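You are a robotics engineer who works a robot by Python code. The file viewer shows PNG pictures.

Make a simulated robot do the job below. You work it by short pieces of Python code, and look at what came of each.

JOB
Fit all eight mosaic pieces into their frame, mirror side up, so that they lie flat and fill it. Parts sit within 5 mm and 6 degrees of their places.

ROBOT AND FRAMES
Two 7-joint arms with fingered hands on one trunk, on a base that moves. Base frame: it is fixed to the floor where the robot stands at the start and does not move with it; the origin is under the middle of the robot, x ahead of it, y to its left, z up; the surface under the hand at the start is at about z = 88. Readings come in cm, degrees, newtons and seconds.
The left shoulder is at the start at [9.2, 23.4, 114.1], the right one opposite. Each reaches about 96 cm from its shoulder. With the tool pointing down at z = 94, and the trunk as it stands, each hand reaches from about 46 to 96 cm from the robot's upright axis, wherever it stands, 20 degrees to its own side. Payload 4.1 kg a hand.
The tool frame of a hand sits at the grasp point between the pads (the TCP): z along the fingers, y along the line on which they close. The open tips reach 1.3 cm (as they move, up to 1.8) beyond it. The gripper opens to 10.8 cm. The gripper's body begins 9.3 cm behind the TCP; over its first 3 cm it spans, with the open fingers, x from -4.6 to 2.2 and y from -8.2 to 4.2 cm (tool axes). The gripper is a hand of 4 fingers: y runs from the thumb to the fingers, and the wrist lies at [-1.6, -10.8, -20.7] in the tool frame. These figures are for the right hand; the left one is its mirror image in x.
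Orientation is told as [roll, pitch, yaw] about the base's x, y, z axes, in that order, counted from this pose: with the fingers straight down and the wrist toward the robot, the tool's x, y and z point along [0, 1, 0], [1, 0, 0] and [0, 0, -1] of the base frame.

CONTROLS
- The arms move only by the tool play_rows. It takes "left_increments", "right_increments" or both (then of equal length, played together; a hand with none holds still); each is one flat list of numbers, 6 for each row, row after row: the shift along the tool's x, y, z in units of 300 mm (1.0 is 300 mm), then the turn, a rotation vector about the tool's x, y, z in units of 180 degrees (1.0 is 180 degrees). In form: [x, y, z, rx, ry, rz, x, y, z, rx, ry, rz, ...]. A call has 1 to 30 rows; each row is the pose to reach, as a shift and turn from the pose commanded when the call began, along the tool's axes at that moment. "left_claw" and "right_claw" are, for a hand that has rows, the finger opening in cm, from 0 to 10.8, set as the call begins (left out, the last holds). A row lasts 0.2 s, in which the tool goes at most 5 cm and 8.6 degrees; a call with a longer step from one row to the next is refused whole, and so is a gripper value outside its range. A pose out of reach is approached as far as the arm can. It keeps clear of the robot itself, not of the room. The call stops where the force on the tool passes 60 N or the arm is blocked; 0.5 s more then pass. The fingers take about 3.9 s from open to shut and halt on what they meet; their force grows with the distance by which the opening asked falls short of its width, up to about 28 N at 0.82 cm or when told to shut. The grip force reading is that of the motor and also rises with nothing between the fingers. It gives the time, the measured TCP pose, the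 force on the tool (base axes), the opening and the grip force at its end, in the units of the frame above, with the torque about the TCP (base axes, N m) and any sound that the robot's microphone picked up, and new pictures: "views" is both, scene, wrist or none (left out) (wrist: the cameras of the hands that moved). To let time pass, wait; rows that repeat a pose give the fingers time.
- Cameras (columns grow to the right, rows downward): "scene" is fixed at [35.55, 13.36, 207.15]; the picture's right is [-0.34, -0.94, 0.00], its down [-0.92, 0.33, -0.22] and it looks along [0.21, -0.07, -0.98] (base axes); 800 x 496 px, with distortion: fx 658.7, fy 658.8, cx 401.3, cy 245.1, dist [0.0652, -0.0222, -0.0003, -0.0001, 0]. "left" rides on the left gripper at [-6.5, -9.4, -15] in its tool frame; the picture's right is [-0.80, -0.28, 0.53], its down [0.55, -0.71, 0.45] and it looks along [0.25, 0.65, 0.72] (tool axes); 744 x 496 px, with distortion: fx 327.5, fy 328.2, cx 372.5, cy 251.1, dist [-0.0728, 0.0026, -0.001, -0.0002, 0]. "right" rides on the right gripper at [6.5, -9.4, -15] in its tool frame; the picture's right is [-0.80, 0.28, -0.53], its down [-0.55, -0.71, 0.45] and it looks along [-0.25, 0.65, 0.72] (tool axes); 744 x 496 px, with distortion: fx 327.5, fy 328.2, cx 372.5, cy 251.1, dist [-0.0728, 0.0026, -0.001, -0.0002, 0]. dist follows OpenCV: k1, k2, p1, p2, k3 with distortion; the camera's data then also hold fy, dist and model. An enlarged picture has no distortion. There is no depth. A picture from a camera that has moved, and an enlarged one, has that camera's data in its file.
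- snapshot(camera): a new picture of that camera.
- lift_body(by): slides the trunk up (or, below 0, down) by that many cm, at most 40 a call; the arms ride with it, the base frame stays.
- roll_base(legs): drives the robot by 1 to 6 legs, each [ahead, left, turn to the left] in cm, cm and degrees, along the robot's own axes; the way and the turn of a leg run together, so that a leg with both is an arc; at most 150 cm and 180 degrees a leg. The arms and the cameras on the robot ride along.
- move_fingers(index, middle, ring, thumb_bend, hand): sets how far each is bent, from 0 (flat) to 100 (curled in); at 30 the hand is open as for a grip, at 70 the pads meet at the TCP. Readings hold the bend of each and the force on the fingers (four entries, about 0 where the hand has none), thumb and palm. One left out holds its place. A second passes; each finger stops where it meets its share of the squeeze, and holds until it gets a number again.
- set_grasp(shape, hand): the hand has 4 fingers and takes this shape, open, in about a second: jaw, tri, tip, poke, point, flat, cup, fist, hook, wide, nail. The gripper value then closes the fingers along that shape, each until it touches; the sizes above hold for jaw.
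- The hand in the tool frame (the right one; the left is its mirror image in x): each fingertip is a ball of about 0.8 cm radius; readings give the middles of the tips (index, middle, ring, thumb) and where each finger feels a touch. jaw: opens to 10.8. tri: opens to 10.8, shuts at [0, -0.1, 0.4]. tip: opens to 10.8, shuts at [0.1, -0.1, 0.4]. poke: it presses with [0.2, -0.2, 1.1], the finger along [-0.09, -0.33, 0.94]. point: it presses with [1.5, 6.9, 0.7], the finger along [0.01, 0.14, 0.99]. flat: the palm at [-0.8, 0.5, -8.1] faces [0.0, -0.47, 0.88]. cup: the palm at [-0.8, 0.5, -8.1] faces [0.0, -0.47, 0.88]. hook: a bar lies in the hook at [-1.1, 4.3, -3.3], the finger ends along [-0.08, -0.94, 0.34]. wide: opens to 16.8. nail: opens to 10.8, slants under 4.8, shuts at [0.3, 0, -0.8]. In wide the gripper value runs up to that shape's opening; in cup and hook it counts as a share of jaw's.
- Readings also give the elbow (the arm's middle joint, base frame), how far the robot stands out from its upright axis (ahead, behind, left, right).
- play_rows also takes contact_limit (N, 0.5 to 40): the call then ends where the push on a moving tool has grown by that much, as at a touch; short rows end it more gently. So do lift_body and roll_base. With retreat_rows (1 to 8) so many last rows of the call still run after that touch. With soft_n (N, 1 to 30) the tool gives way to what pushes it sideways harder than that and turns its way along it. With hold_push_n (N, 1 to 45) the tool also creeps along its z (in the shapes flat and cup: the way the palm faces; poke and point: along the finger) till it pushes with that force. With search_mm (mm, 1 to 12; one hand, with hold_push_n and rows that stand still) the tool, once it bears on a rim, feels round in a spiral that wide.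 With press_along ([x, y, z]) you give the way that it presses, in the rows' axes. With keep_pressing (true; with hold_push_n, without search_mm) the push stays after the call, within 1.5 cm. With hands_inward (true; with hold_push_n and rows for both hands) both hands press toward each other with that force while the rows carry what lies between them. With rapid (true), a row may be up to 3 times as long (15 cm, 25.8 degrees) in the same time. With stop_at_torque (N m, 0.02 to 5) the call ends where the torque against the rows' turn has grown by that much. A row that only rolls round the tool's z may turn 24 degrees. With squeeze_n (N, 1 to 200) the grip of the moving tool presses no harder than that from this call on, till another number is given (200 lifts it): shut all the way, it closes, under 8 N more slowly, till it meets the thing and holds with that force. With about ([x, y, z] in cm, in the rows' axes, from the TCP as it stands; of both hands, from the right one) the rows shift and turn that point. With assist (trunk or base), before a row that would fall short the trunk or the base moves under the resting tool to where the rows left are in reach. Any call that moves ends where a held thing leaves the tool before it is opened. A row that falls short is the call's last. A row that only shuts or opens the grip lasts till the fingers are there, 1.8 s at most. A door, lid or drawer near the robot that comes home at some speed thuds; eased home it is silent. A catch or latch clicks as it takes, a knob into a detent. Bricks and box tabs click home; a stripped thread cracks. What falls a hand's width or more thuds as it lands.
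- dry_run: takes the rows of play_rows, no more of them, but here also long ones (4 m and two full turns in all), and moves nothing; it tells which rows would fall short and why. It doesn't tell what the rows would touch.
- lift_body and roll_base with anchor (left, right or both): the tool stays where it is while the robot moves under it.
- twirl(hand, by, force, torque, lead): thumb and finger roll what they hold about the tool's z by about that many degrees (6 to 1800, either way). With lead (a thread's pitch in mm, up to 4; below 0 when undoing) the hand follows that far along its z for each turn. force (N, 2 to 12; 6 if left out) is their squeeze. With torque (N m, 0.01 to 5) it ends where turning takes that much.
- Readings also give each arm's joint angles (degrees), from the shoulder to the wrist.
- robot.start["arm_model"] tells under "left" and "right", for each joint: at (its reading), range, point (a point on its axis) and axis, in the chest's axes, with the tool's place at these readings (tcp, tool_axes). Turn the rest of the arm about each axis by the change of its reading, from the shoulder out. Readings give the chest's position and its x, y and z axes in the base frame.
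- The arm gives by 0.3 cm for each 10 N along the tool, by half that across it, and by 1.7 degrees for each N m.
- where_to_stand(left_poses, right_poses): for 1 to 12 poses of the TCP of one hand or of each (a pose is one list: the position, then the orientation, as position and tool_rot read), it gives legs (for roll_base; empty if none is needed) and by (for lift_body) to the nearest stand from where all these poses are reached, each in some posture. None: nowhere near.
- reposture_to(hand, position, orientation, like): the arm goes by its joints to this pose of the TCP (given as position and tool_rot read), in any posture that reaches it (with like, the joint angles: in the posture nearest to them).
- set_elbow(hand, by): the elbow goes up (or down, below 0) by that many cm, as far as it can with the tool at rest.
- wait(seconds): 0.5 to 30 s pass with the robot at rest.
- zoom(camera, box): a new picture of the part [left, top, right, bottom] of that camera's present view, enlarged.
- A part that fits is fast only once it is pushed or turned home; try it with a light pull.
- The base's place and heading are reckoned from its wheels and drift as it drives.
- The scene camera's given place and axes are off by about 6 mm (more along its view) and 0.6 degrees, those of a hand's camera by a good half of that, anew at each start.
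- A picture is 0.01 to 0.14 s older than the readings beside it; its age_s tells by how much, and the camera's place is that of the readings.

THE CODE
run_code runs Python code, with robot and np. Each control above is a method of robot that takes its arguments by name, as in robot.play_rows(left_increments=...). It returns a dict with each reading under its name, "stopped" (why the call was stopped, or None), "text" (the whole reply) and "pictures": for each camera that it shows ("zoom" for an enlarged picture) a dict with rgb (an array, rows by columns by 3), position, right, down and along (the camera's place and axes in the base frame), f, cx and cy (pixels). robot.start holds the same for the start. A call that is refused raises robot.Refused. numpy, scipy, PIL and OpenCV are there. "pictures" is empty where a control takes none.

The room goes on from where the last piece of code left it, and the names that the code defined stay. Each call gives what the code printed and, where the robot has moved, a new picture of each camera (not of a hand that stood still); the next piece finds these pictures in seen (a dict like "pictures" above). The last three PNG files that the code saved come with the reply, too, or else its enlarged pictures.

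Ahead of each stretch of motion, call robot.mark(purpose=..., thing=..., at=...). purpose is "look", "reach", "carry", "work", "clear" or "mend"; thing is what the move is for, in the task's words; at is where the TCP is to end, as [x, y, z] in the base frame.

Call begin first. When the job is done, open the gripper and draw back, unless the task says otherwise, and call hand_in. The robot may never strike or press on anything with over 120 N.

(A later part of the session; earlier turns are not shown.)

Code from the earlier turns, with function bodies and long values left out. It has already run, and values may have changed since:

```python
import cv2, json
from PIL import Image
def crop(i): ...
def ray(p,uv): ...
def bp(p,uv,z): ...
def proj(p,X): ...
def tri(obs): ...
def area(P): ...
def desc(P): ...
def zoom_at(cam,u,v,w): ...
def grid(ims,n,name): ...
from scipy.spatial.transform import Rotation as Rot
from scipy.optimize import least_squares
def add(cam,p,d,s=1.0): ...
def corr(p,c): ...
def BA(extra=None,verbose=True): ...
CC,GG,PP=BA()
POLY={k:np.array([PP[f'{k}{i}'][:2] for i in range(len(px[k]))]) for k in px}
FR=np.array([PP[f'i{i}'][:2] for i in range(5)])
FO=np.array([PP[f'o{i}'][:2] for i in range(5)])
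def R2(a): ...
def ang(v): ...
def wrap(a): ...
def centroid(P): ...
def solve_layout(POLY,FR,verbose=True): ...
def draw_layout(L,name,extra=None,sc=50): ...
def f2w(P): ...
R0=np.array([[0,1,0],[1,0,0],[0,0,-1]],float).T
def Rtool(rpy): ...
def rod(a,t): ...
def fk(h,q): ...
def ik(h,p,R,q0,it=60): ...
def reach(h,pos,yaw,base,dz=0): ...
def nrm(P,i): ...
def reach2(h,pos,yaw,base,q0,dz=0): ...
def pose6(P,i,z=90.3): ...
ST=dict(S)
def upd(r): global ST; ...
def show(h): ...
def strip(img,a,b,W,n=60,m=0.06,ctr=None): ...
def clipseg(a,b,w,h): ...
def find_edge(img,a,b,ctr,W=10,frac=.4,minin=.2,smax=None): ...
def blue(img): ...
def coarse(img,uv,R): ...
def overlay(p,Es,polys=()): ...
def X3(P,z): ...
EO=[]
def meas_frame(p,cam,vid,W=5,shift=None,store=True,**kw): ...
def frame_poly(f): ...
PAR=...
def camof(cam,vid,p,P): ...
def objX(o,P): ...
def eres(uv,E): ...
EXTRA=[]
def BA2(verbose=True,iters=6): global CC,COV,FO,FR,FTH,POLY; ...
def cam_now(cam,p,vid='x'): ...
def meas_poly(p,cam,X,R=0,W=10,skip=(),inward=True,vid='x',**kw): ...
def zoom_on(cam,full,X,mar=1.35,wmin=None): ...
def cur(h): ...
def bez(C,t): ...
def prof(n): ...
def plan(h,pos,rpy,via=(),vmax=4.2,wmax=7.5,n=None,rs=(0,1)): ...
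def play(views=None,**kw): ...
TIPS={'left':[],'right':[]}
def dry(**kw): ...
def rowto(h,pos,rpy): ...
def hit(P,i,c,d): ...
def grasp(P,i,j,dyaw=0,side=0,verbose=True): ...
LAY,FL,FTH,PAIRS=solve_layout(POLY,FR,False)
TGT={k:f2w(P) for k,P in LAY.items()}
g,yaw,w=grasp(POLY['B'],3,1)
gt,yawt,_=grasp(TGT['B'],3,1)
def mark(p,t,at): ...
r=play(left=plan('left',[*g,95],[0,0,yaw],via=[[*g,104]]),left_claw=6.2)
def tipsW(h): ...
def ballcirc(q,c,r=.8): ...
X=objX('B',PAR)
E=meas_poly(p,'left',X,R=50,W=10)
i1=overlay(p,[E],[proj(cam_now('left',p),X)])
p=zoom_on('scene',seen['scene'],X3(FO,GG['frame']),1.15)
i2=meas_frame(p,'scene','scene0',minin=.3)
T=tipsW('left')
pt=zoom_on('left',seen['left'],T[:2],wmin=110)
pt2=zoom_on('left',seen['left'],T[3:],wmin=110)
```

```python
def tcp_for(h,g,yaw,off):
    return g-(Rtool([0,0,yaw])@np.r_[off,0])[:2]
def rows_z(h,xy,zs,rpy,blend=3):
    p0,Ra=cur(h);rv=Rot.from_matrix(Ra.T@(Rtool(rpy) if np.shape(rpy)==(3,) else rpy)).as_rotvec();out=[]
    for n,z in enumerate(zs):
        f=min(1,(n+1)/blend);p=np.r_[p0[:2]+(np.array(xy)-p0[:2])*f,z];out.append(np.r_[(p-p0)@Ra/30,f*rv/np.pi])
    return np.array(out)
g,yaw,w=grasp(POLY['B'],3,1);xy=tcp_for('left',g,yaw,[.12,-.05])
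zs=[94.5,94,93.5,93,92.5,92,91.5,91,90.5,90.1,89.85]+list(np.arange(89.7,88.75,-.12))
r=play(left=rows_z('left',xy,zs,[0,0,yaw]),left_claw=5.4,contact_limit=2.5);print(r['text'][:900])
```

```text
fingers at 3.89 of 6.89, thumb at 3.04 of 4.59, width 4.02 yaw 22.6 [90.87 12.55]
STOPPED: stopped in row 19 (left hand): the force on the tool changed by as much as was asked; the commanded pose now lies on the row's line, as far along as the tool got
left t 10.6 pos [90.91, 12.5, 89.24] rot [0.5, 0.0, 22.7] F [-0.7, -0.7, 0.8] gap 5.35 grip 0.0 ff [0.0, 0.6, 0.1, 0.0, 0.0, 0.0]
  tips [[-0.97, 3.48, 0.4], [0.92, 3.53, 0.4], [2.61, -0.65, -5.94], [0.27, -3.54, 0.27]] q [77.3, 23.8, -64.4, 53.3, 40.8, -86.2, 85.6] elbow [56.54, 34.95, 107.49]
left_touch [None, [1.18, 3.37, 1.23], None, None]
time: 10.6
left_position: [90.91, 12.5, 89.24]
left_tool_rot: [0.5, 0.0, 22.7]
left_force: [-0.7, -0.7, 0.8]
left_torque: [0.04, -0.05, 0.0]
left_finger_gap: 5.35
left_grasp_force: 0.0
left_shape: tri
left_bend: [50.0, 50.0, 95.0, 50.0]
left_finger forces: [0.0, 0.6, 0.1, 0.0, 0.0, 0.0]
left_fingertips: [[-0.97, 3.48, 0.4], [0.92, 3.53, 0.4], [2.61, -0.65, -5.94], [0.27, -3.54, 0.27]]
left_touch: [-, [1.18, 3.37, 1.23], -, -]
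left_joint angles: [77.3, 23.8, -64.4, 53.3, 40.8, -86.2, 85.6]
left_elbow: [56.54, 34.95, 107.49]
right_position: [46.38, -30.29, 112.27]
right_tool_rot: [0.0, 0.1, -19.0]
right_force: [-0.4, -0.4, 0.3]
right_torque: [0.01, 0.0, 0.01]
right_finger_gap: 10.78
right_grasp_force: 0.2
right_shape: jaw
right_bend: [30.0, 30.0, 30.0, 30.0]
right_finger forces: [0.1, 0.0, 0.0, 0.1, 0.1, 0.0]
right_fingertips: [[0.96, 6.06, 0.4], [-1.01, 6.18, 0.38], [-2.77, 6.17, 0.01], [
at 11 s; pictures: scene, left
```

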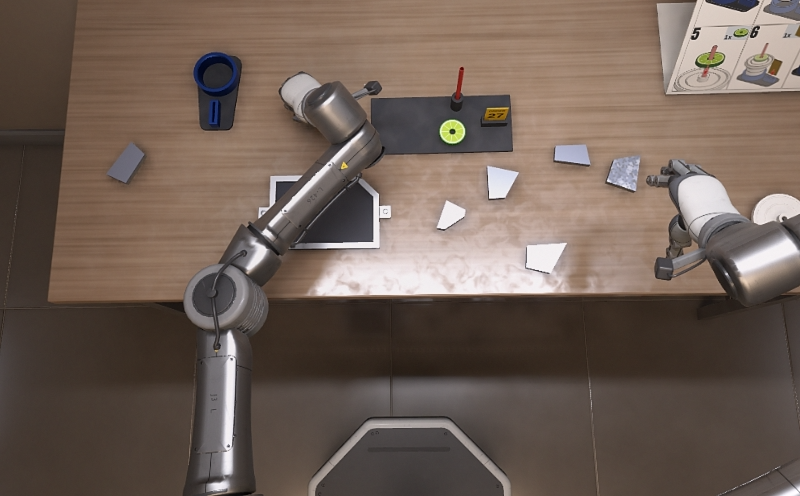

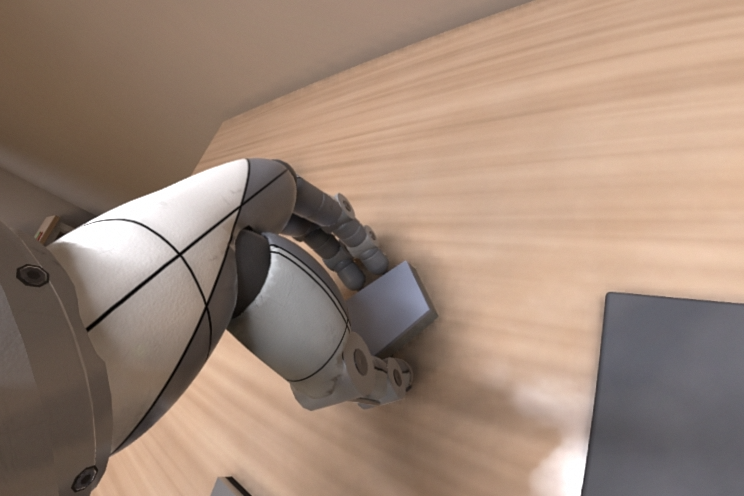

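```python
X=objX('B',PAR);p=zoom_on('left',seen['left'],X);E=meas_poly(p,'left',X,W=10,skip=(2,));EO.append(('left','left3',p,'B',E));i1=overlay(p,[E],[proj(cam_now('left',p),X),proj(cam_now('left',p),X-[0,0,1.2])])
EXTRA.append((lambda P:(P['ztop']-89.21)/.06,['ztop'],None));BA2()
mark('reach','mosaic piece',[*xy,89.4])
r=play(left=rows_z('left',xy,[89.4]*8,[0,0,yaw],1),left_claw=0,squeeze_n=6,views='wrist')
X=objX('B',PAR);p=zoom_on('left',r['pictures']['left'],X)
grid([i1,overlay(p,[],[proj(cam_now('left',p),X),proj(cam_now('left',p),X-[0,0,1.2])])],2,'a.png')
```

```text
cscene [ 0.26 -0.17 -0.35 -0.26 -0.9   0.22] sd [0.17 0.18 0.23 0.08 0.07 0.13]
cleft [ 0.    0.06 -0.03 -0.03 -0.17  0.11] sd [0.07 0.09 0.11 0.09 0.08 0.1 ]
cright [-0.09  0.31  0.12  0.28 -0.02  0.01] sd [0.15 0.12 0.14 0.08 0.08 0.1 ]
drift [-0.26 -0.48  0.  ] sd [0.04 0.07 0.05]
ztop [89.22] sd [0.06]
zfr [88.91] sd [0.07]
zin [89.64] sd [0.12]
fr [  68.93   27.64 -109.06   18.35   12.02    3.25    1.07] sd [0.07 0.07 0.14 0.04 0.03 0.01 0.01]
vright0 [-0.01 -0.01  0.04  0.   -0.03 -0.  ] sd [0.03 0.03 0.02 0.04 0.04 0.04]
vleft0 [ 0.    0.01 -0.03  0.04  0.06  0.01] sd [0.03 0.03 0.02 0.04 0.04 0.04]
vleft2 [ 0.01  0.03  0.02  0.04 -0.01  0.  ] sd [0.02 0.02 0.03 0.05 0.05 0.05]
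vleft3 [-0.   -0.03 -0.01 -0.03  0.   -0.01] sd [0.02 0.02 0.03 0.05 0.05 0.05]
median 0.16250352941444302 bad [('scene0', 'fo', [0, 3, 4], array([-0., -1., -0., -0., -1.,  7.])), ('left0', 'fo', [0, 1, 2, 3, 4], array([-1.,  4., -0.,  0., -0.,  0.,  1.,  1.,  0.,  0.]))]
left t 12.6 pos [90.91, 12.52, 89.45] rot [-0.1, -0.2, 22.7] F [-0.6, -0.8, 0.5] gap 3.53 grip 6.3 ff [2.3, 2.6, 0.0, 0.0, 4.8, 0.0]
  tips [[-0.87, 2.47, 0.33], [0.9, 2.47, 0.35], [2.72, -0.62, -6.83], [0.22, -2.82, 0.31]] q [77.2, 24.0, -64.1, 53.8, 40.6, -86.0, 86.0] elbow [56.82, 35.16, 107.43]
left_touch [[-0.95, 1.78, 0.39], [0.9, 1.84, 0.46], None, [0.23, -2.12, 0.34]]
at 13 s; pictures: scene, left, a.png
```

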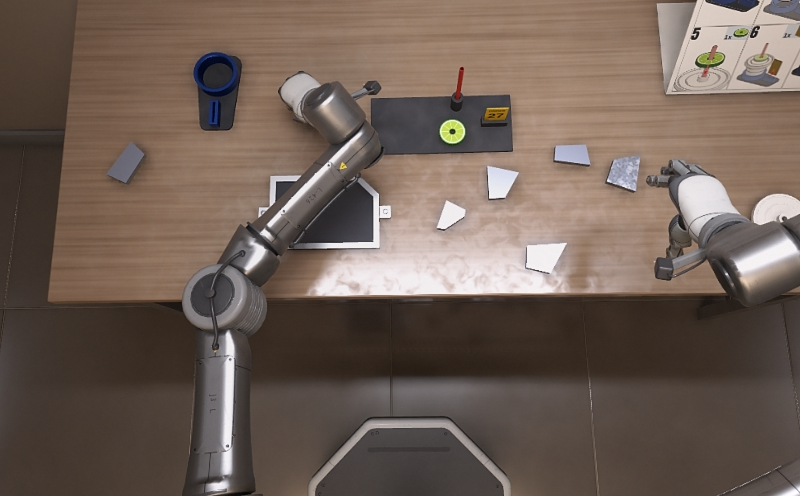

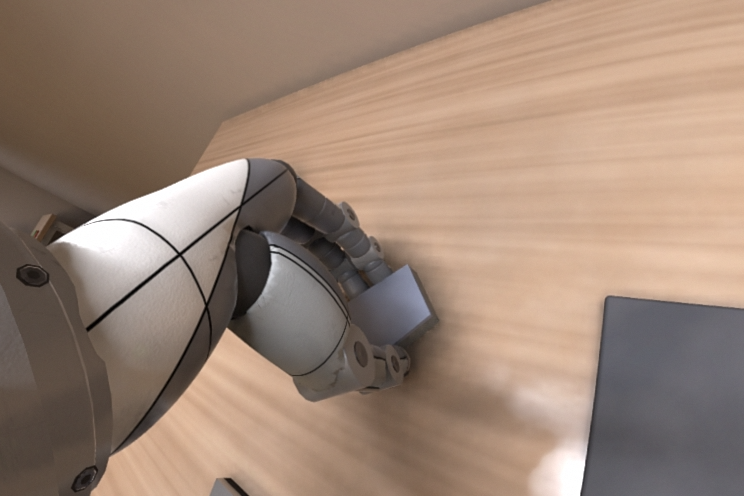

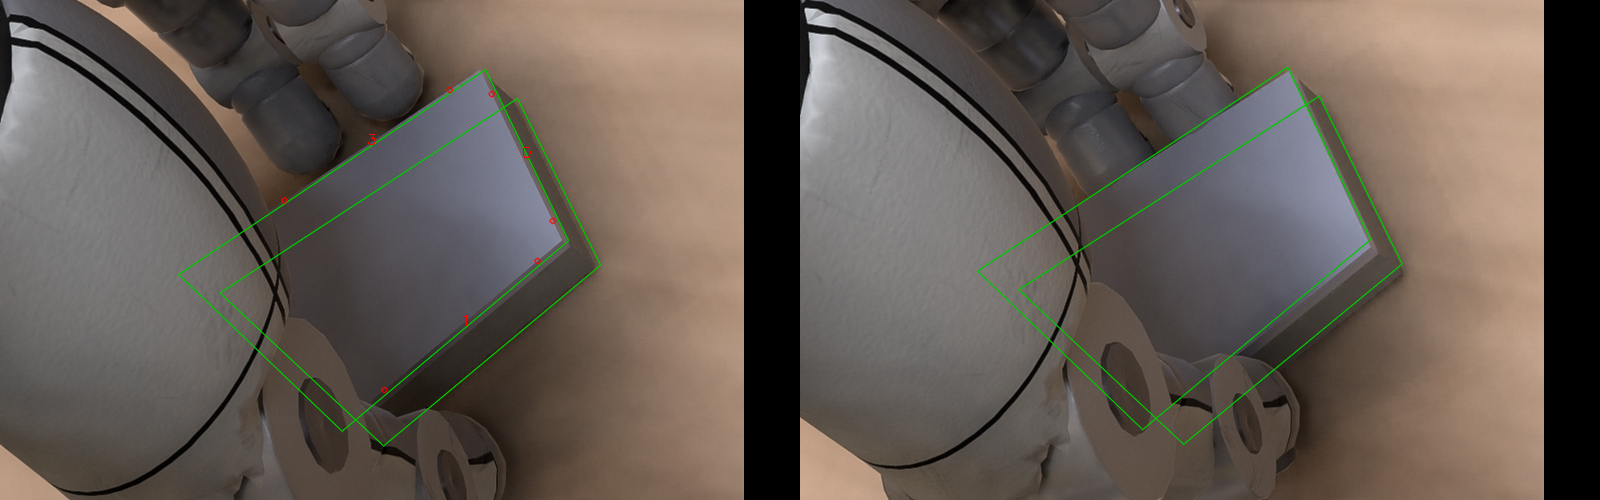

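```python
HELD={}
def fit_held(h,k,X0,full,skip=(),W=12,sig=(.3,.3,.03,.3,.3,5),R=0,vid='x'):
    p=zoom_on(h,full,X0);q=cam_now(h,p,vid);c=X0.mean(0)
    mv=lambda x:(X0-c)@Rot.from_rotvec(np.radians(x[3:])).as_matrix().T+c+x[:3]
    x=np.zeros(6)
    for Wi,Ri in ((W,R),(4,0)):
        E=meas_poly(p,h,mv(x),W=Wi,R=Ri,skip=skip,vid=vid)
        s=least_squares(lambda x:np.r_[eres(proj(q,mv(x)),E)/.7,x/np.array(sig)],x,loss='soft_l1',f_scale=2);x=s.x
    X=mv(x);p0,Ra=cur(h);HELD[h]=(k,(X-p0)@Ra)
    print('held',k,'change',x,'res',s.fun[:-6]*.7,'z',X[:,2])
    return overlay(p,[E],[proj(q,X),proj(q,X-[0,0,1.2])])
def heldW(h):
    p0,Ra=cur(h);return HELD[h][1]@Ra.T+p0
def w2f(P): return (np.array(P)[...,:2]-FR[0])@R2(FTH)
def place_pose(h,Lk,ztop):
    A=HELD[h][1];B=X3(f2w(Lk),ztop);R=Rot.align_vectors(B-B.mean(0),A-A.mean(0))[0].as_matrix()
    return B.mean(0)-R@A.mean(0),R
def rpy_of(R): return Rot.from_matrix(R@R0.T).as_euler('xyz',degrees=True)
i1=fit_held('left','B',objX('B',PAR),seen['left'],skip=(2,))
LAY,FL,FTH,PAIRS=solve_layout(POLY,FR,False)
GOAL={'B':LAY['B']+[-.08,.08]}
pos,Rt=place_pose('left',GOAL['B'],91.0);print(pos,rpy_of(Rt))
p0=cur('left')[0];rows=plan('left',pos,Rt,via=[p0+[0,0,6],pos+[0,0,4]],vmax=3,rs=(.08,.95));print(len(rows));d=dry(left=rows)
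if 'every row is in reach' in d['text']:
    mark('carry','mosaic piece',[*pos[:2],90.2]);r=play(left=rows,views='wrist')
    i2=fit_held('left','B',heldW('left'),r['pictures']['left'],skip=(2,),sig=(.1,.1,.05,1,1,2))
    grid([i1,i2],2,'a.png')
```

```text
held B change [-0.06 -0.01  0.01  0.08 -0.26 -0.88] res [-0.01 -0.07  0.14  0.41  0.3   0.4 ] z [89.25 89.23 89.23 89.24]
[76.79 22.78 91.21] [-0.07  0.07 71.91]
11
dry: every row is in reach
left fingertips at the last pose, as now bent (base frame): [[78.4, 24.8, 90.8], [76.7, 25.4, 90.8], [74.1, 23.1, 98.1], [75.8, 20.2, 90.9]]
STOPPED: stopped in row 11 (left hand): the held thing left the tool; the commanded pose is now the measured one
left t 15.4 pos [76.79, 22.83, 91.19] rot [0.0, 0.3, 71.9] F [0.0, 0.4, -0.2] gap 2.87 grip 0.1 ff [0.0, 0.0, 0.0, 0.1, 0.0, 0.0]
  tips [[-0.91, 1.96, 0.4], [0.9, 1.98, 0.44], [2.74, -0.72, -6.33], [0.14, -2.2, 0.31]] q [87.0, 42.5, -84.3, 90.2, 78.8, -112.0, 153.6] elbow [58.27, 45.21, 116.4]
held B change [0. 0. 0. 0. 0. 0.] res [] z [90.97 90.98 90.99 90.97]
at 16 s; pictures: scene, left, a.png
```

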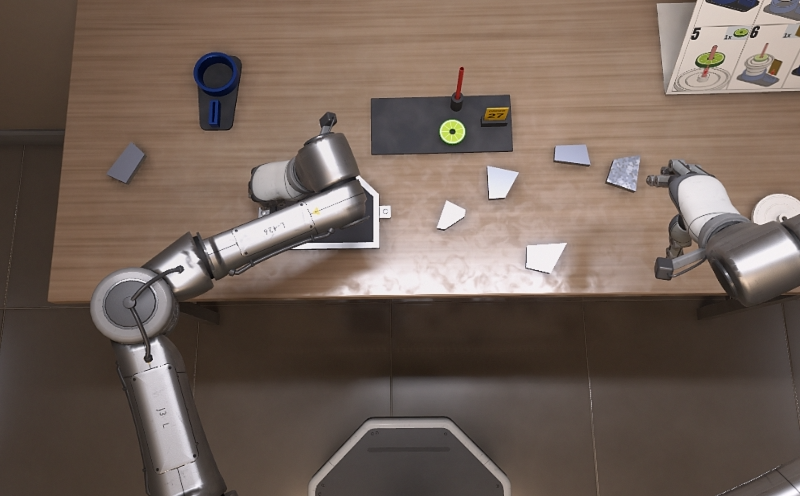

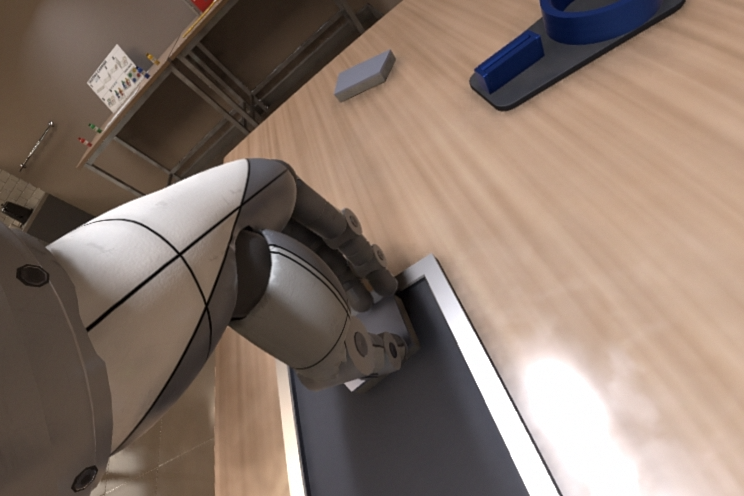

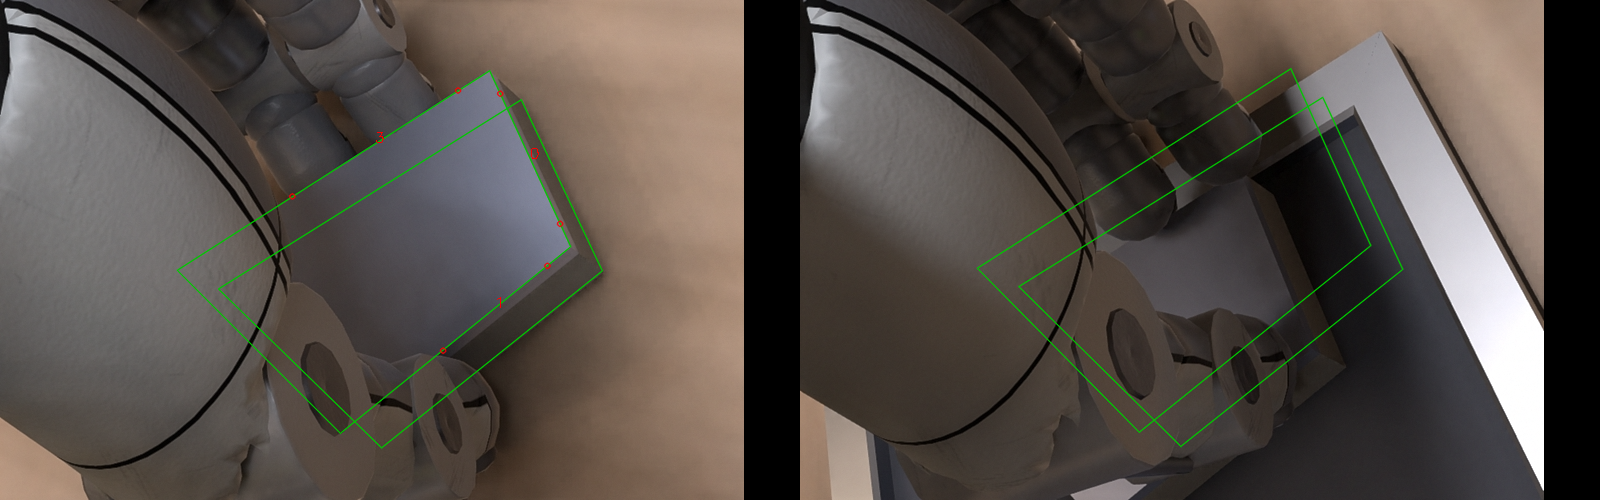

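```python
print(r['text'])
p=zoom_at('left',385,335,220);pB=p
im=(255*(p['rgb']/255.)**.6).astype(np.uint8);Image.fromarray(cv2.resize(im,None,fx=2,fy=2,interpolation=cv2.INTER_CUBIC)).save('a.png')
fr_=robot.snapshot(camera='right')['pictures']['right'];print(proj(fr_,[[75,23,89]]))
```

```text
time: 15.4
left_position: [76.79, 22.83, 91.19]
left_tool_rot: [0.0, 0.3, 71.9]
left_force: [0.0, 0.4, -0.2]
left_torque: [0.02, 0.0, 0.0]
left_finger_gap: 2.87
left_grasp_force: 0.1
left_shape: tri
left_bend: [61.0, 61.0, 97.0, 59.0]
left_finger forces: [0.0, 0.0, 0.0, 0.1, 0.0, 0.0]
left_fingertips: [[-0.91, 1.96, 0.4], [0.9, 1.98, 0.44], [2.74, -0.72, -6.33], [0.14, -2.2, 0.31]]
left_joint angles: [87.0, 42.5, -84.3, 90.2, 78.8, -112.0, 153.6]
left_elbow: [58.27, 45.21, 116.4]
right_position: [46.38, -30.3, 112.27]
right_tool_rot: [0.0, 0.1, -19.0]
right_force: [-0.2, -0.8, -0.1]
right_torque: [0.04, 0.01, 0.04]
right_finger_gap: 10.78
right_grasp_force: 0.0
right_shape: jaw
right_bend: [30.0, 30.0, 30.0, 30.0]
right_finger forces: [0.0, 0.0, 0.1, 0.0, 0.0, 0.1]
right_fingertips: [[0.96, 6.06, 0.4], [-1.01, 6.18, 0.38], [-2.77, 6.17, 0.01], [-0.7, -6.13, 0.3]]
right_joint angles: [58.3, 83.2, -21.6, 99.6, -99.2, 89.4, -151.5]
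right_elbow: [8.02, -38.34, 117.72]
left joints allow a turn about the tool's z of: [300.0, -30.0]
trunk travel left (down, up): [-62.8, 31.2]
robot x, y, heading: [3.88, 24.72, -19.0]
stands out: [78.2, 28.9, 44.1, 66.0]
chest position: [4.12, 24.44, 112.29]
chest axes: [[0.9456, -0.3253, -0.0044], [0.3253, 0.9456, 0.0012], [0.0038, -0.0026, 1.0]]
stopped in row 11 (left hand): the held thing left the tool; the commanded pose is now the measured one
[[-106.34   37.45]]
at 16 s; pictures: a.png
```

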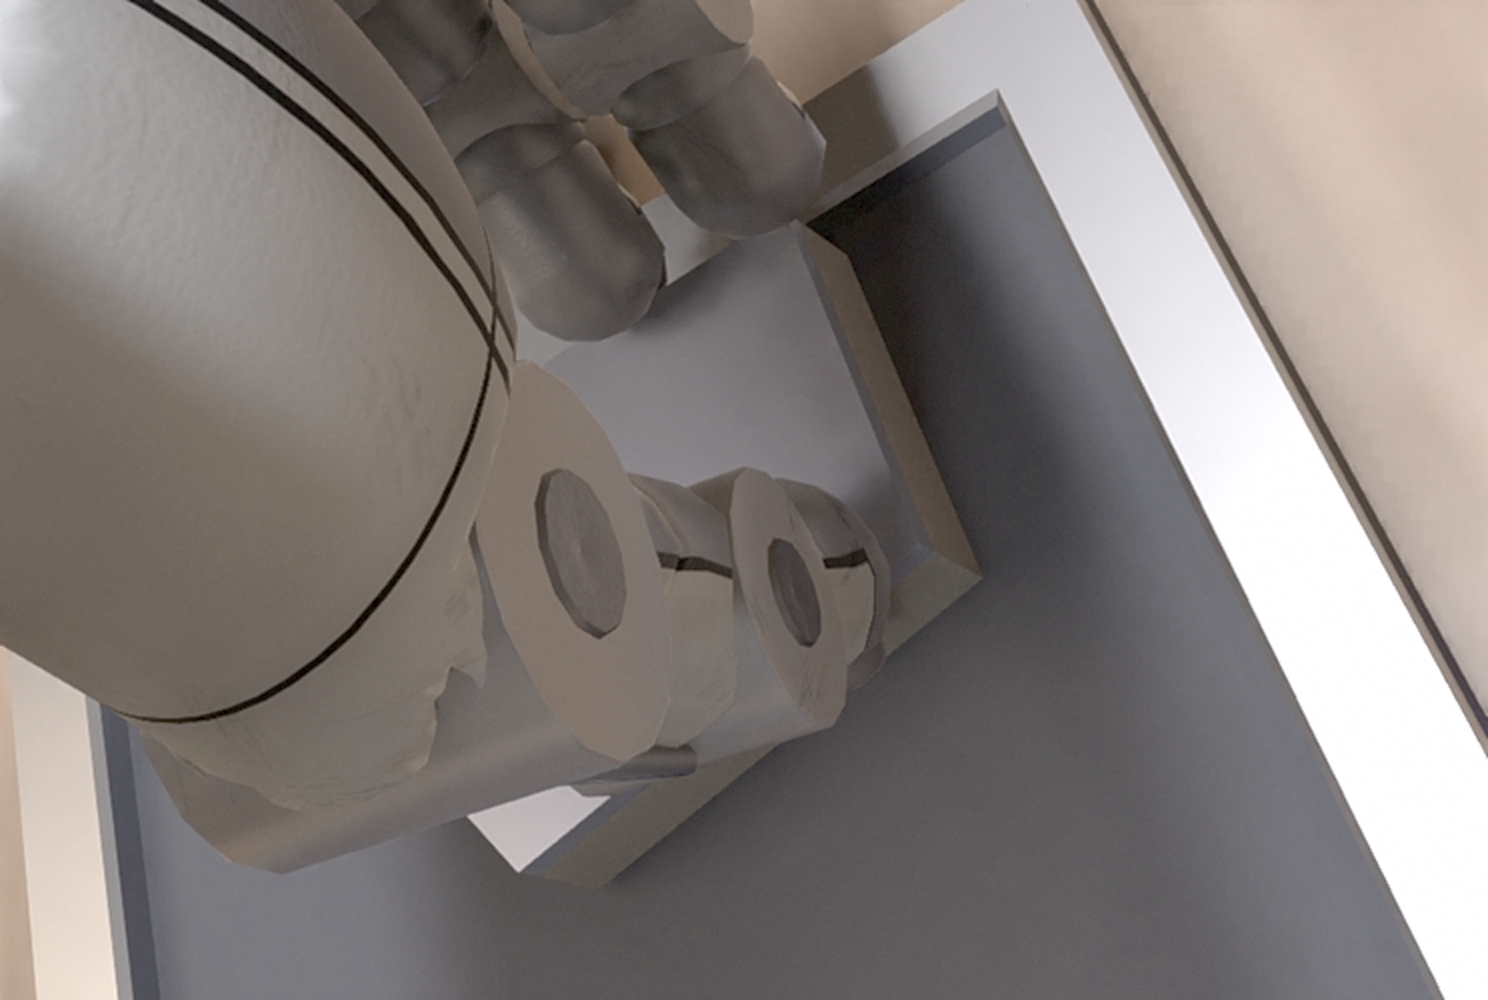

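```python
pf=zoom_at('left',410,360,400);i1=meas_frame(pf,'left','left4',W=6,minin=.15);i2=meas_frame(pB,'left','left4',W=8,minin=.15)
X=objX('A',PAR);p=zoom_on('left',seen['left'],X);E=meas_poly(p,'left',X,R=30,W=6);EO.append(('left','left4',p,'A',E));i3=overlay(p,[E],[proj(cam_now('left',p),X)])
BA2()
q=cam_now('left',pB,'left4')
print('corner',proj(q,[[*FR[1],GG['frame']-d] for d in (0,.3,.6)])*2)
for z in (89.4,89.5,89.6,90):
    V=w2f(bp(q,np.array([(793,224),(921,543),(519,872)])/2,z));Vb=w2f(bp(q,np.array([(846,255),(983,574),(606,887)])/2,z-1.2));print(z,V.ravel(),Vb.ravel(),np.linalg.norm(np.diff(V,axis=0),axis=1))
print(desc(POLY['B']),LAY['B'].ravel())
grid([i1,i2,i3],2,'a.png')
```

```text
cscene [ 0.21 -0.27 -0.24 -0.28 -0.91  0.17] sd [0.14 0.16 0.17 0.07 0.07 0.11]
cleft [-0.05  0.02  0.07 -0.07 -0.18  0.1 ] sd [0.05 0.06 0.06 0.08 0.06 0.08]
cright [-0.13  0.19  0.21  0.31 -0.04 -0.03] sd [0.11 0.08 0.09 0.07 0.08 0.09]
drift [-0.25 -0.53  0.03] sd [0.04 0.07 0.05]
ztop [89.22] sd [0.06]
zfr [88.89] sd [0.06]
zin [89.64] sd [0.12]
fr [  69.     27.66 -108.99   18.34   12.01    3.25    1.07] sd [0.04 0.04 0.11 0.03 0.02 0.01 0.  ]
vleft0 [ 0.    0.01 -0.03  0.04  0.05  0.03] sd [0.03 0.03 0.02 0.04 0.04 0.04]
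vleft2 [ 0.01  0.02  0.03  0.04 -0.02  0.  ] sd [0.02 0.02 0.03 0.04 0.05 0.05]
vleft3 [ 0.   -0.04 -0.01 -0.03 -0.   -0.01] sd [0.02 0.02 0.03 0.05 0.05 0.05]
vleft4 [-0.01  0.   -0.   -0.02  0.02 -0.05] sd [0.03 0.03 0.03 0.04 0.04 0.04]
median 0.20281673664941818 bad [('scene0', 'fo', [0, 3, 4], array([-0., -1., -0., -0., -1.,  7.])), ('left0', 'fo', [0, 1, 2, 3, 4], array([-0.,  4., -0.,  0., -0.,  0.,  0.,  1.,  0.,  0.])), ('left4', 'fi', [0, 1, 4], array([-5., -4.,  0.,  0., -0.,  0.]))]
corner [[ 997.03   90.03]
 [1010.11  102.16]
 [1022.93  114.05]]
89.4 [0.41 9.78 3.82 9.81 4.66 5.19] [0.27 9.76 3.82 9.83 4.7  5.31] [3.41 4.7 ]
89.5 [0.48 9.81 3.86 9.84 4.7  5.25] [0.33 9.79 3.86 9.86 4.73 5.37] [3.39 4.67]
89.6 [0.54 9.85 3.91 9.88 4.74 5.31] [0.39 9.82 3.9  9.89 4.77 5.42] [3.37 4.64]
90 [ 0.8   9.99  4.09 10.02  4.9   5.56] [ 0.64  9.96  4.07 10.02  4.92  5.65] [3.28 4.53]
(array([3.5 , 4.58, 4.88, 6.88]), array([ 90.03,  99.66, 109.31,  61.  ])) [ 0.2  11.82  3.71 11.82  4.48  7.3   0.2   4.93]
at 16 s; pictures: a.png
```

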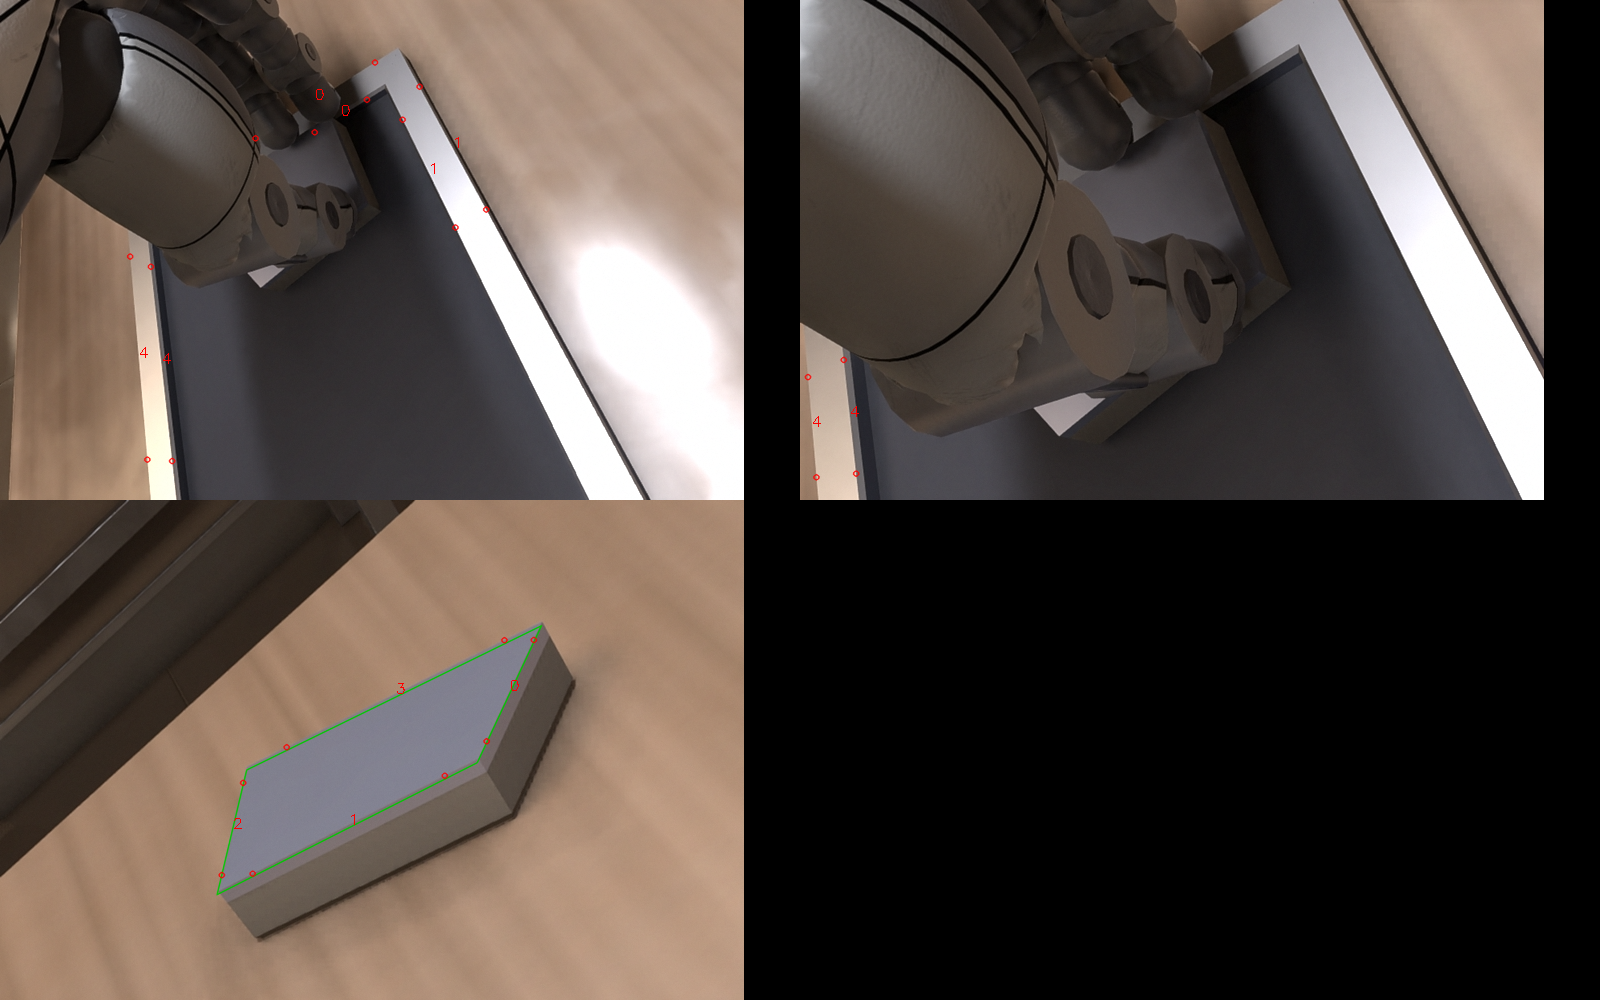

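```python
def gam(im,g=.55): return (255*(im/255.)**g).astype(np.uint8)
pc=zoom_at('left',415,285,90);pd=zoom_at('left',400,335,90);pe=zoom_at('left',360,382,90);pg=zoom_at('left',300,440,90)
grid([gam(x['rgb']) for x in (pc,pd,pe,pg)],2,'a.png')
q=cam_now('left',pB,'left4')
for uv in ((1001,107),(1005,124)):
    s=least_squares(lambda x:proj(q,[*f2w([x[0],PAR['fr'][4]-x[0]]),GG['frame']-x[1]])[0]*2-uv,[0,0]);print('inset,depth',s.x)
print(w2f(q['position']))
```

```text
inset,depth [0.07 0.17]
inset,depth [0.15 0.35]
[11.29 15.63]
at 16 s; pictures: a.png
```

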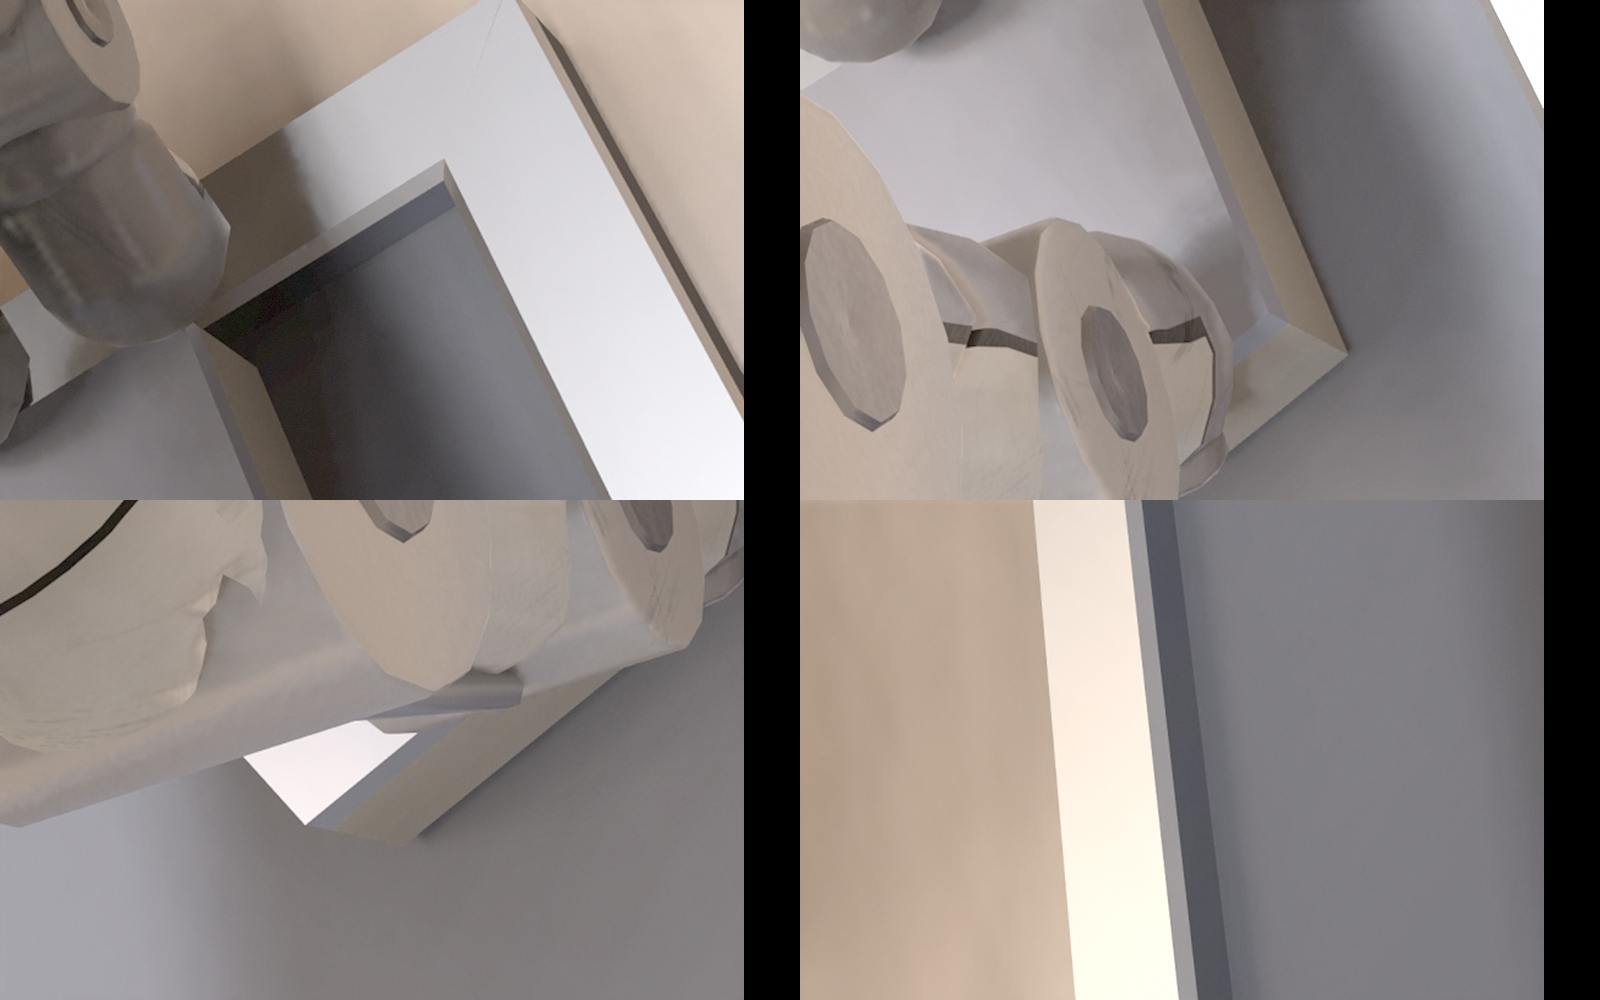

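```python
qc,qd,qe,qg=[cam_now('left',x,'left4') for x in (pc,pd,pe,pg)]
Hf=PAR['fr'][4];zf=GG['frame']
o=proj(qc,[*f2w([0,Hf]),zf])[0]-[443,159];print(o)
s=least_squares(lambda x:proj(qc,[*f2w([x[0],Hf-x[0]]),zf-x[1]])[0]-o-[445,183],[0,0]);print('chamfer',s.x)
for d in (0,.1,.12,.15,.4,.5,.6): print(d,w2f(bp(qc,[(443,159),(445,183),(455,207)],zf-d))[:,0],w2f(bp(qg,[(325,0),(341,0),(372,0)],zf-d))[:,1])
V=POLY['B']-centroid(POLY['B']);t0=wrap(ang(TGT['B'][1]-TGT['B'][0])-ang(POLY['B'][1]-POLY['B'][0]))
def mv(x): return X3(V@R2(t0).T,0)@Rot.from_rotvec(np.radians(x[3:6])).as_matrix().T+x[:3]
def f(x):
    X=mv(x);Xb=X-x[6]*Rot.from_rotvec(np.radians(x[3:6])).as_matrix()[:,2]
    return np.r_[proj(qc,X[0])[0]-[192,322],proj(qd,X[1])[0]-[467,310],proj(qe,X[2])[0]-[305,324],proj(qc,Xb[0])[0]-[257,367],proj(qd,Xb[1])[0]-[549,352],proj(qe,Xb[2])[0]-[405,345]]
s=least_squares(f,[75,23,89.6,0,0,0,1.1]);print(s.x,s.fun);XB=mv(s.x);print(w2f(XB),XB[:,2])
```

```text
[0.77 2.58]
chamfer [0.1  0.15]
0 [-0.02  0.17  0.4 ] [0.01 0.19 0.54]
0.1 [-0.09  0.11  0.34] [-0.08  0.1   0.45]
0.12 [-0.1   0.09  0.32] [-0.1   0.09  0.43]
0.15 [-0.12  0.07  0.3 ] [-0.12  0.06  0.41]
0.4 [-0.29 -0.09  0.15] [-0.35 -0.17  0.19]
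0.5 [-0.35 -0.15  0.08] [-0.44 -0.26  0.1 ]
0.6 [-0.42 -0.22  0.02] [-0.53 -0.34  0.01]
[74.77 23.21 89.65 -2.12 -0.2   0.78  1.14] [-4.6  -5.18  1.98  0.73  5.07 -1.34  4.56  3.02 -3.73  1.16 -3.31  1.6 ]
[[0.47 9.88]
 [3.96 9.92]
 [4.79 5.41]
 [0.54 3.  ]] [89.64 89.75 89.71 89.53]
at 16 s; pictures: none, as the robot has not moved
```

```python
for z in (89.5,89.6,89.7):
    V_=w2f(np.vstack([bp(qc,(192,322),z),bp(qd,(467,310),z),bp(qe,(305,324),z)]));Vb=w2f(np.vstack([bp(qc,(257,367),z-1.1),bp(qd,(549,352),z-1.1),bp(qe,(405,345),z-1.1)]))
    print(z,V_.ravel(),Vb.ravel(),np.linalg.norm(np.diff(V_,axis=0),axis=1),np.linalg.norm(np.diff(Vb,axis=0),axis=1))
print(w2f(bp(qc,[(60,388),(140,346)],89.6)),w2f(bp(qe,[(244,256)],89.6)))
XB0=mv(np.r_[s.x[:2],89.6,0,0,s.x[5]])
grid([overlay({'rgb':gam(x['rgb'])},[],[proj(q_,XB0),proj(q_,XB0-[0,0,1.2])]) for x,q_ in ((pc,qc),(pd,qd),(pe,qe),(pB,q))],2,'a.png')
```

```text
89.5 [0.44 9.85 3.84 9.82 4.69 5.24] [0.4  9.84 3.92 9.89 4.76 5.36] [3.4  4.66] [3.52 4.61]
89.6 [0.5  9.88 3.88 9.85 4.73 5.3 ] [0.46 9.87 3.96 9.92 4.8  5.42] [3.38 4.63] [3.5  4.59]
89.7 [0.57 9.92 3.93 9.89 4.77 5.36] [0.52 9.9  4.   9.96 4.83 5.47] [3.36 4.6 ] [3.48 4.56]
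[[0.38 8.68]
 [0.44 9.42]] [[4.06 4.92]]
at 16 s; pictures: a.png
```

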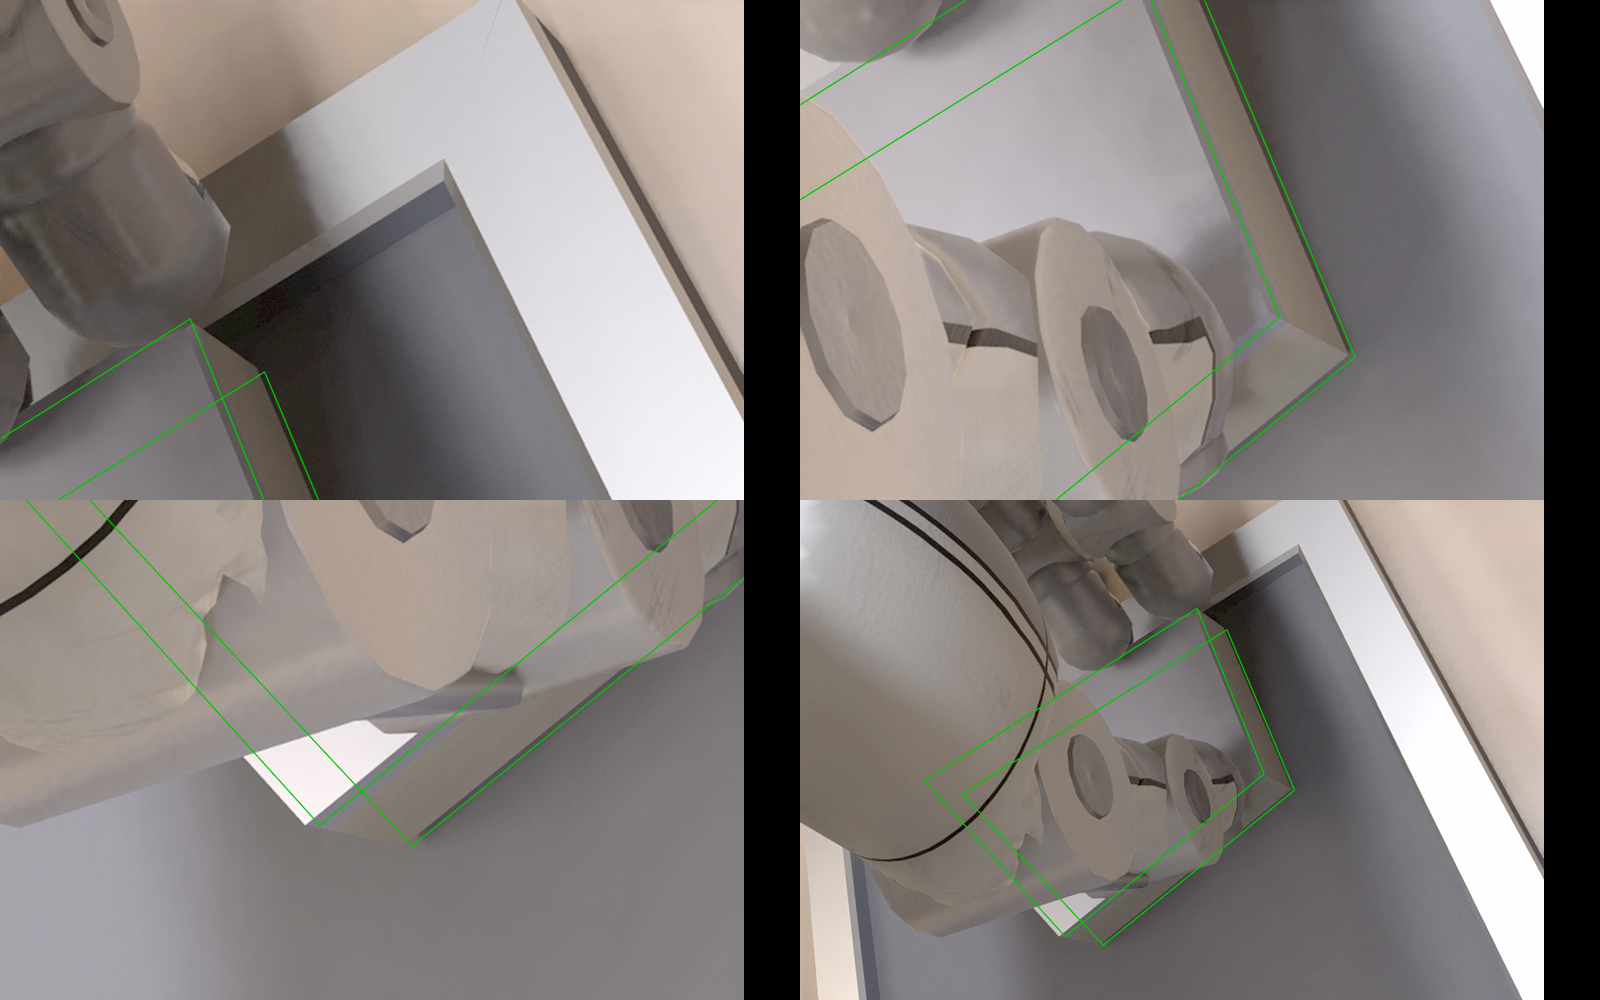

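```python
CH=0.1
def tcp_tip(h,tip,uv,yaw,z):
    return np.r_[f2w(uv)-(Rtool([0,0,yaw])@np.r_[tip,0])[:2],z]
tip=[-.91,1.96];yw=50
a=tcp_tip('left',tip,[3.32,3.15],yw,89.8);b=tcp_tip('left',tip,[2.68,5.95],yw,89.8)
p0=cur('left')[0];rows=plan('left',a,[0,0,yw],via=[p0+[0,0,1.2],a+[0,0,3],a+[0,0,2.5]],vmax=1.8,rs=(0,.7));print(len(rows))
d=dry(left=np.vstack([rows,rowto('left',b,[0,0,yw])]))
if 'every row is in reach' in d['text']:
    mark('mend','mosaic piece',b)
    r=play(left=rows,left_claw=2.87,views='wrist');print(w2f(tipsW('left')),tipsW('left')[:,2])
```

```text
9
dry: every row is in reach
left fingertips at the last pose, as now bent (base frame): [[73.6, 22.9, 89.3], [72.3, 24.2, 89.3], [69.3, 23.4, 95.8], [70.4, 20.7, 89.5]]
left t 17.7 pos [68.94, 22.54, 90.02] rot [0.0, 0.2, 50.0] F [0.4, 0.3, 1.1] gap 2.82 grip 0.1 ff [1.0, 0.0, 0.0, 0.0, 1.3, 0.0]
  tips [[-0.89, 2.22, 0.51], [0.95, 2.21, 0.28], [2.64, -0.66, -6.0], [0.14, -2.2, 0.31]] q [94.2, 49.2, -96.8, 115.4, 76.2, -100.2, 153.6] elbow [57.42, 48.26, 121.71]
left_touch [[-1.23, 2.51, 0.99], None, None, [0.8, -2.6, 0.9]]
[[ 3.11  3.24]
 [ 2.46  1.52]
 [ 4.51 -1.08]
 [ 6.87  0.69]] [89.5  89.73 96.02 89.72]
at 18 s; pictures: scene, left
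```

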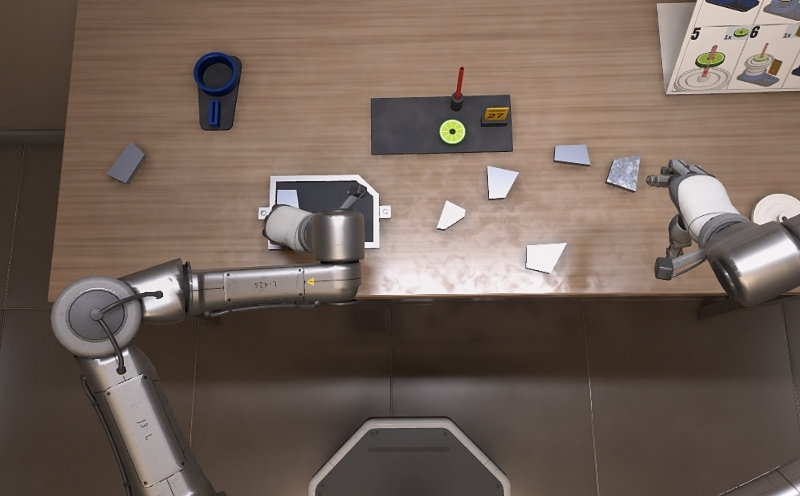

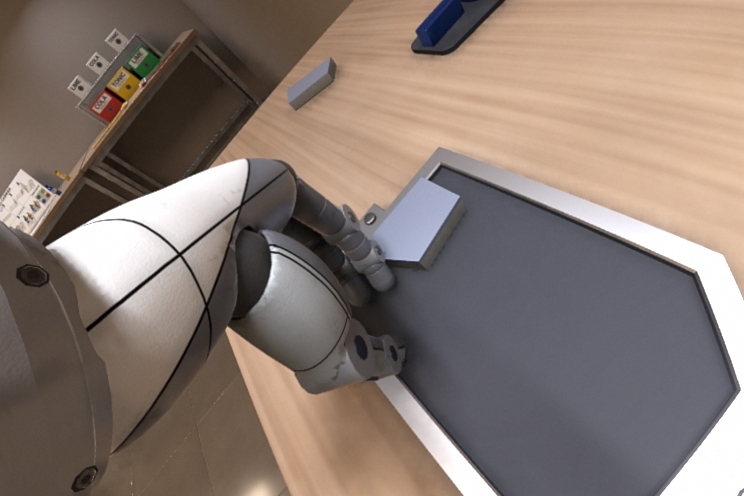

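```python
def set_pose(o,Lk):
    W_=f2w(Lk);V=POLY[o[0]];PAR['p'+o]=np.r_[centroid(W_),wrap(ang(W_[1]-W_[0])-ang(V[1]-V[0]))]
def see_piece(o,cam,vid,full,R=0,W=8,skip=(),**kw):
    X=objX(o,PAR);p=zoom_on(cam,full,X);E=meas_poly(p,cam,X,R=R,W=W,skip=skip,vid=vid,**kw);EO.append((cam,vid,p,o,E));return len(EO)-1
def ov(n):
    cam,vid,p,o,E=EO[n];return overlay({'rgb':gam(p['rgb'],.7)},[E],[proj(cam_now(cam,p,vid),objX(o,PAR))])
PAR['zin'][:]=89.6
set_pose('B1',LAY['B']+[.2,-1.9])
n1=see_piece('B1','left','left5',seen['left'],R=40);n2=see_piece('B1','scene','scene0',seen['scene'],R=20,skip=(2,))
pf=zoom_at('left',530,300,440);i1=meas_frame(pf,'left','left5',W=5,minin=.25,frac=.3)
BA2();print(w2f(objX('B1',PAR)))
grid([ov(n1),ov(n2),i1,gam(zoom_at('left',375,290,130)['rgb'])],2,'a.png')
```

```text
cscene [ 0.23 -0.28 -0.33 -0.29 -0.92  0.18] sd [0.14 0.15 0.15 0.07 0.06 0.1 ]
cleft [-0.04  0.01  0.04 -0.08 -0.16  0.11] sd [0.05 0.05 0.06 0.07 0.06 0.07]
cright [-0.09  0.23  0.18  0.3  -0.04 -0.03] sd [0.09 0.07 0.08 0.07 0.08 0.08]
drift [-0.26 -0.52  0.03] sd [0.04 0.06 0.05]
ztop [89.22] sd [0.06]
zfr [88.9] sd [0.06]
zin [89.54] sd [0.08]
fr [  68.98   27.67 -109.     18.35   12.02    3.25    1.07] sd [0.04 0.04 0.1  0.02 0.02 0.01 0.  ]
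vleft2 [ 0.01  0.03  0.02  0.04 -0.02  0.  ] sd [0.02 0.02 0.03 0.04 0.04 0.05]
vleft3 [-0.   -0.04 -0.01 -0.03  0.   -0.01] sd [0.02 0.02 0.03 0.05 0.05 0.05]
vleft4 [-0.03  0.01  0.   -0.01  0.04 -0.05] sd [0.03 0.03 0.02 0.04 0.04 0.04]
pB1 [75.01 23.19 47.7 ] sd [0.04 0.04 0.18]
vleft5 [ 0.03 -0.01 -0.01 -0.02 -0.03  0.01] sd [0.02 0.03 0.02 0.05 0.05 0.04]
median 0.20835890970281054 bad [('scene0', 'fo', [0, 3, 4], array([-0., -1., -0., -0., -1.,  7.])), ('left0', 'fo', [0, 1, 2, 3, 4], array([-0.,  4., -0.,  0., -0.,  0.,  1.,  1.,  0.,  0.])), ('left4', 'fi', [0, 1, 4], array([-5., -5.,  0.,  0., -0.,  0.]))]
[[ 0.47 10.17]
 [ 3.98 10.13]
 [ 4.69  5.61]
 [ 0.4   3.29]]
at 18 s; pictures: a.png
```

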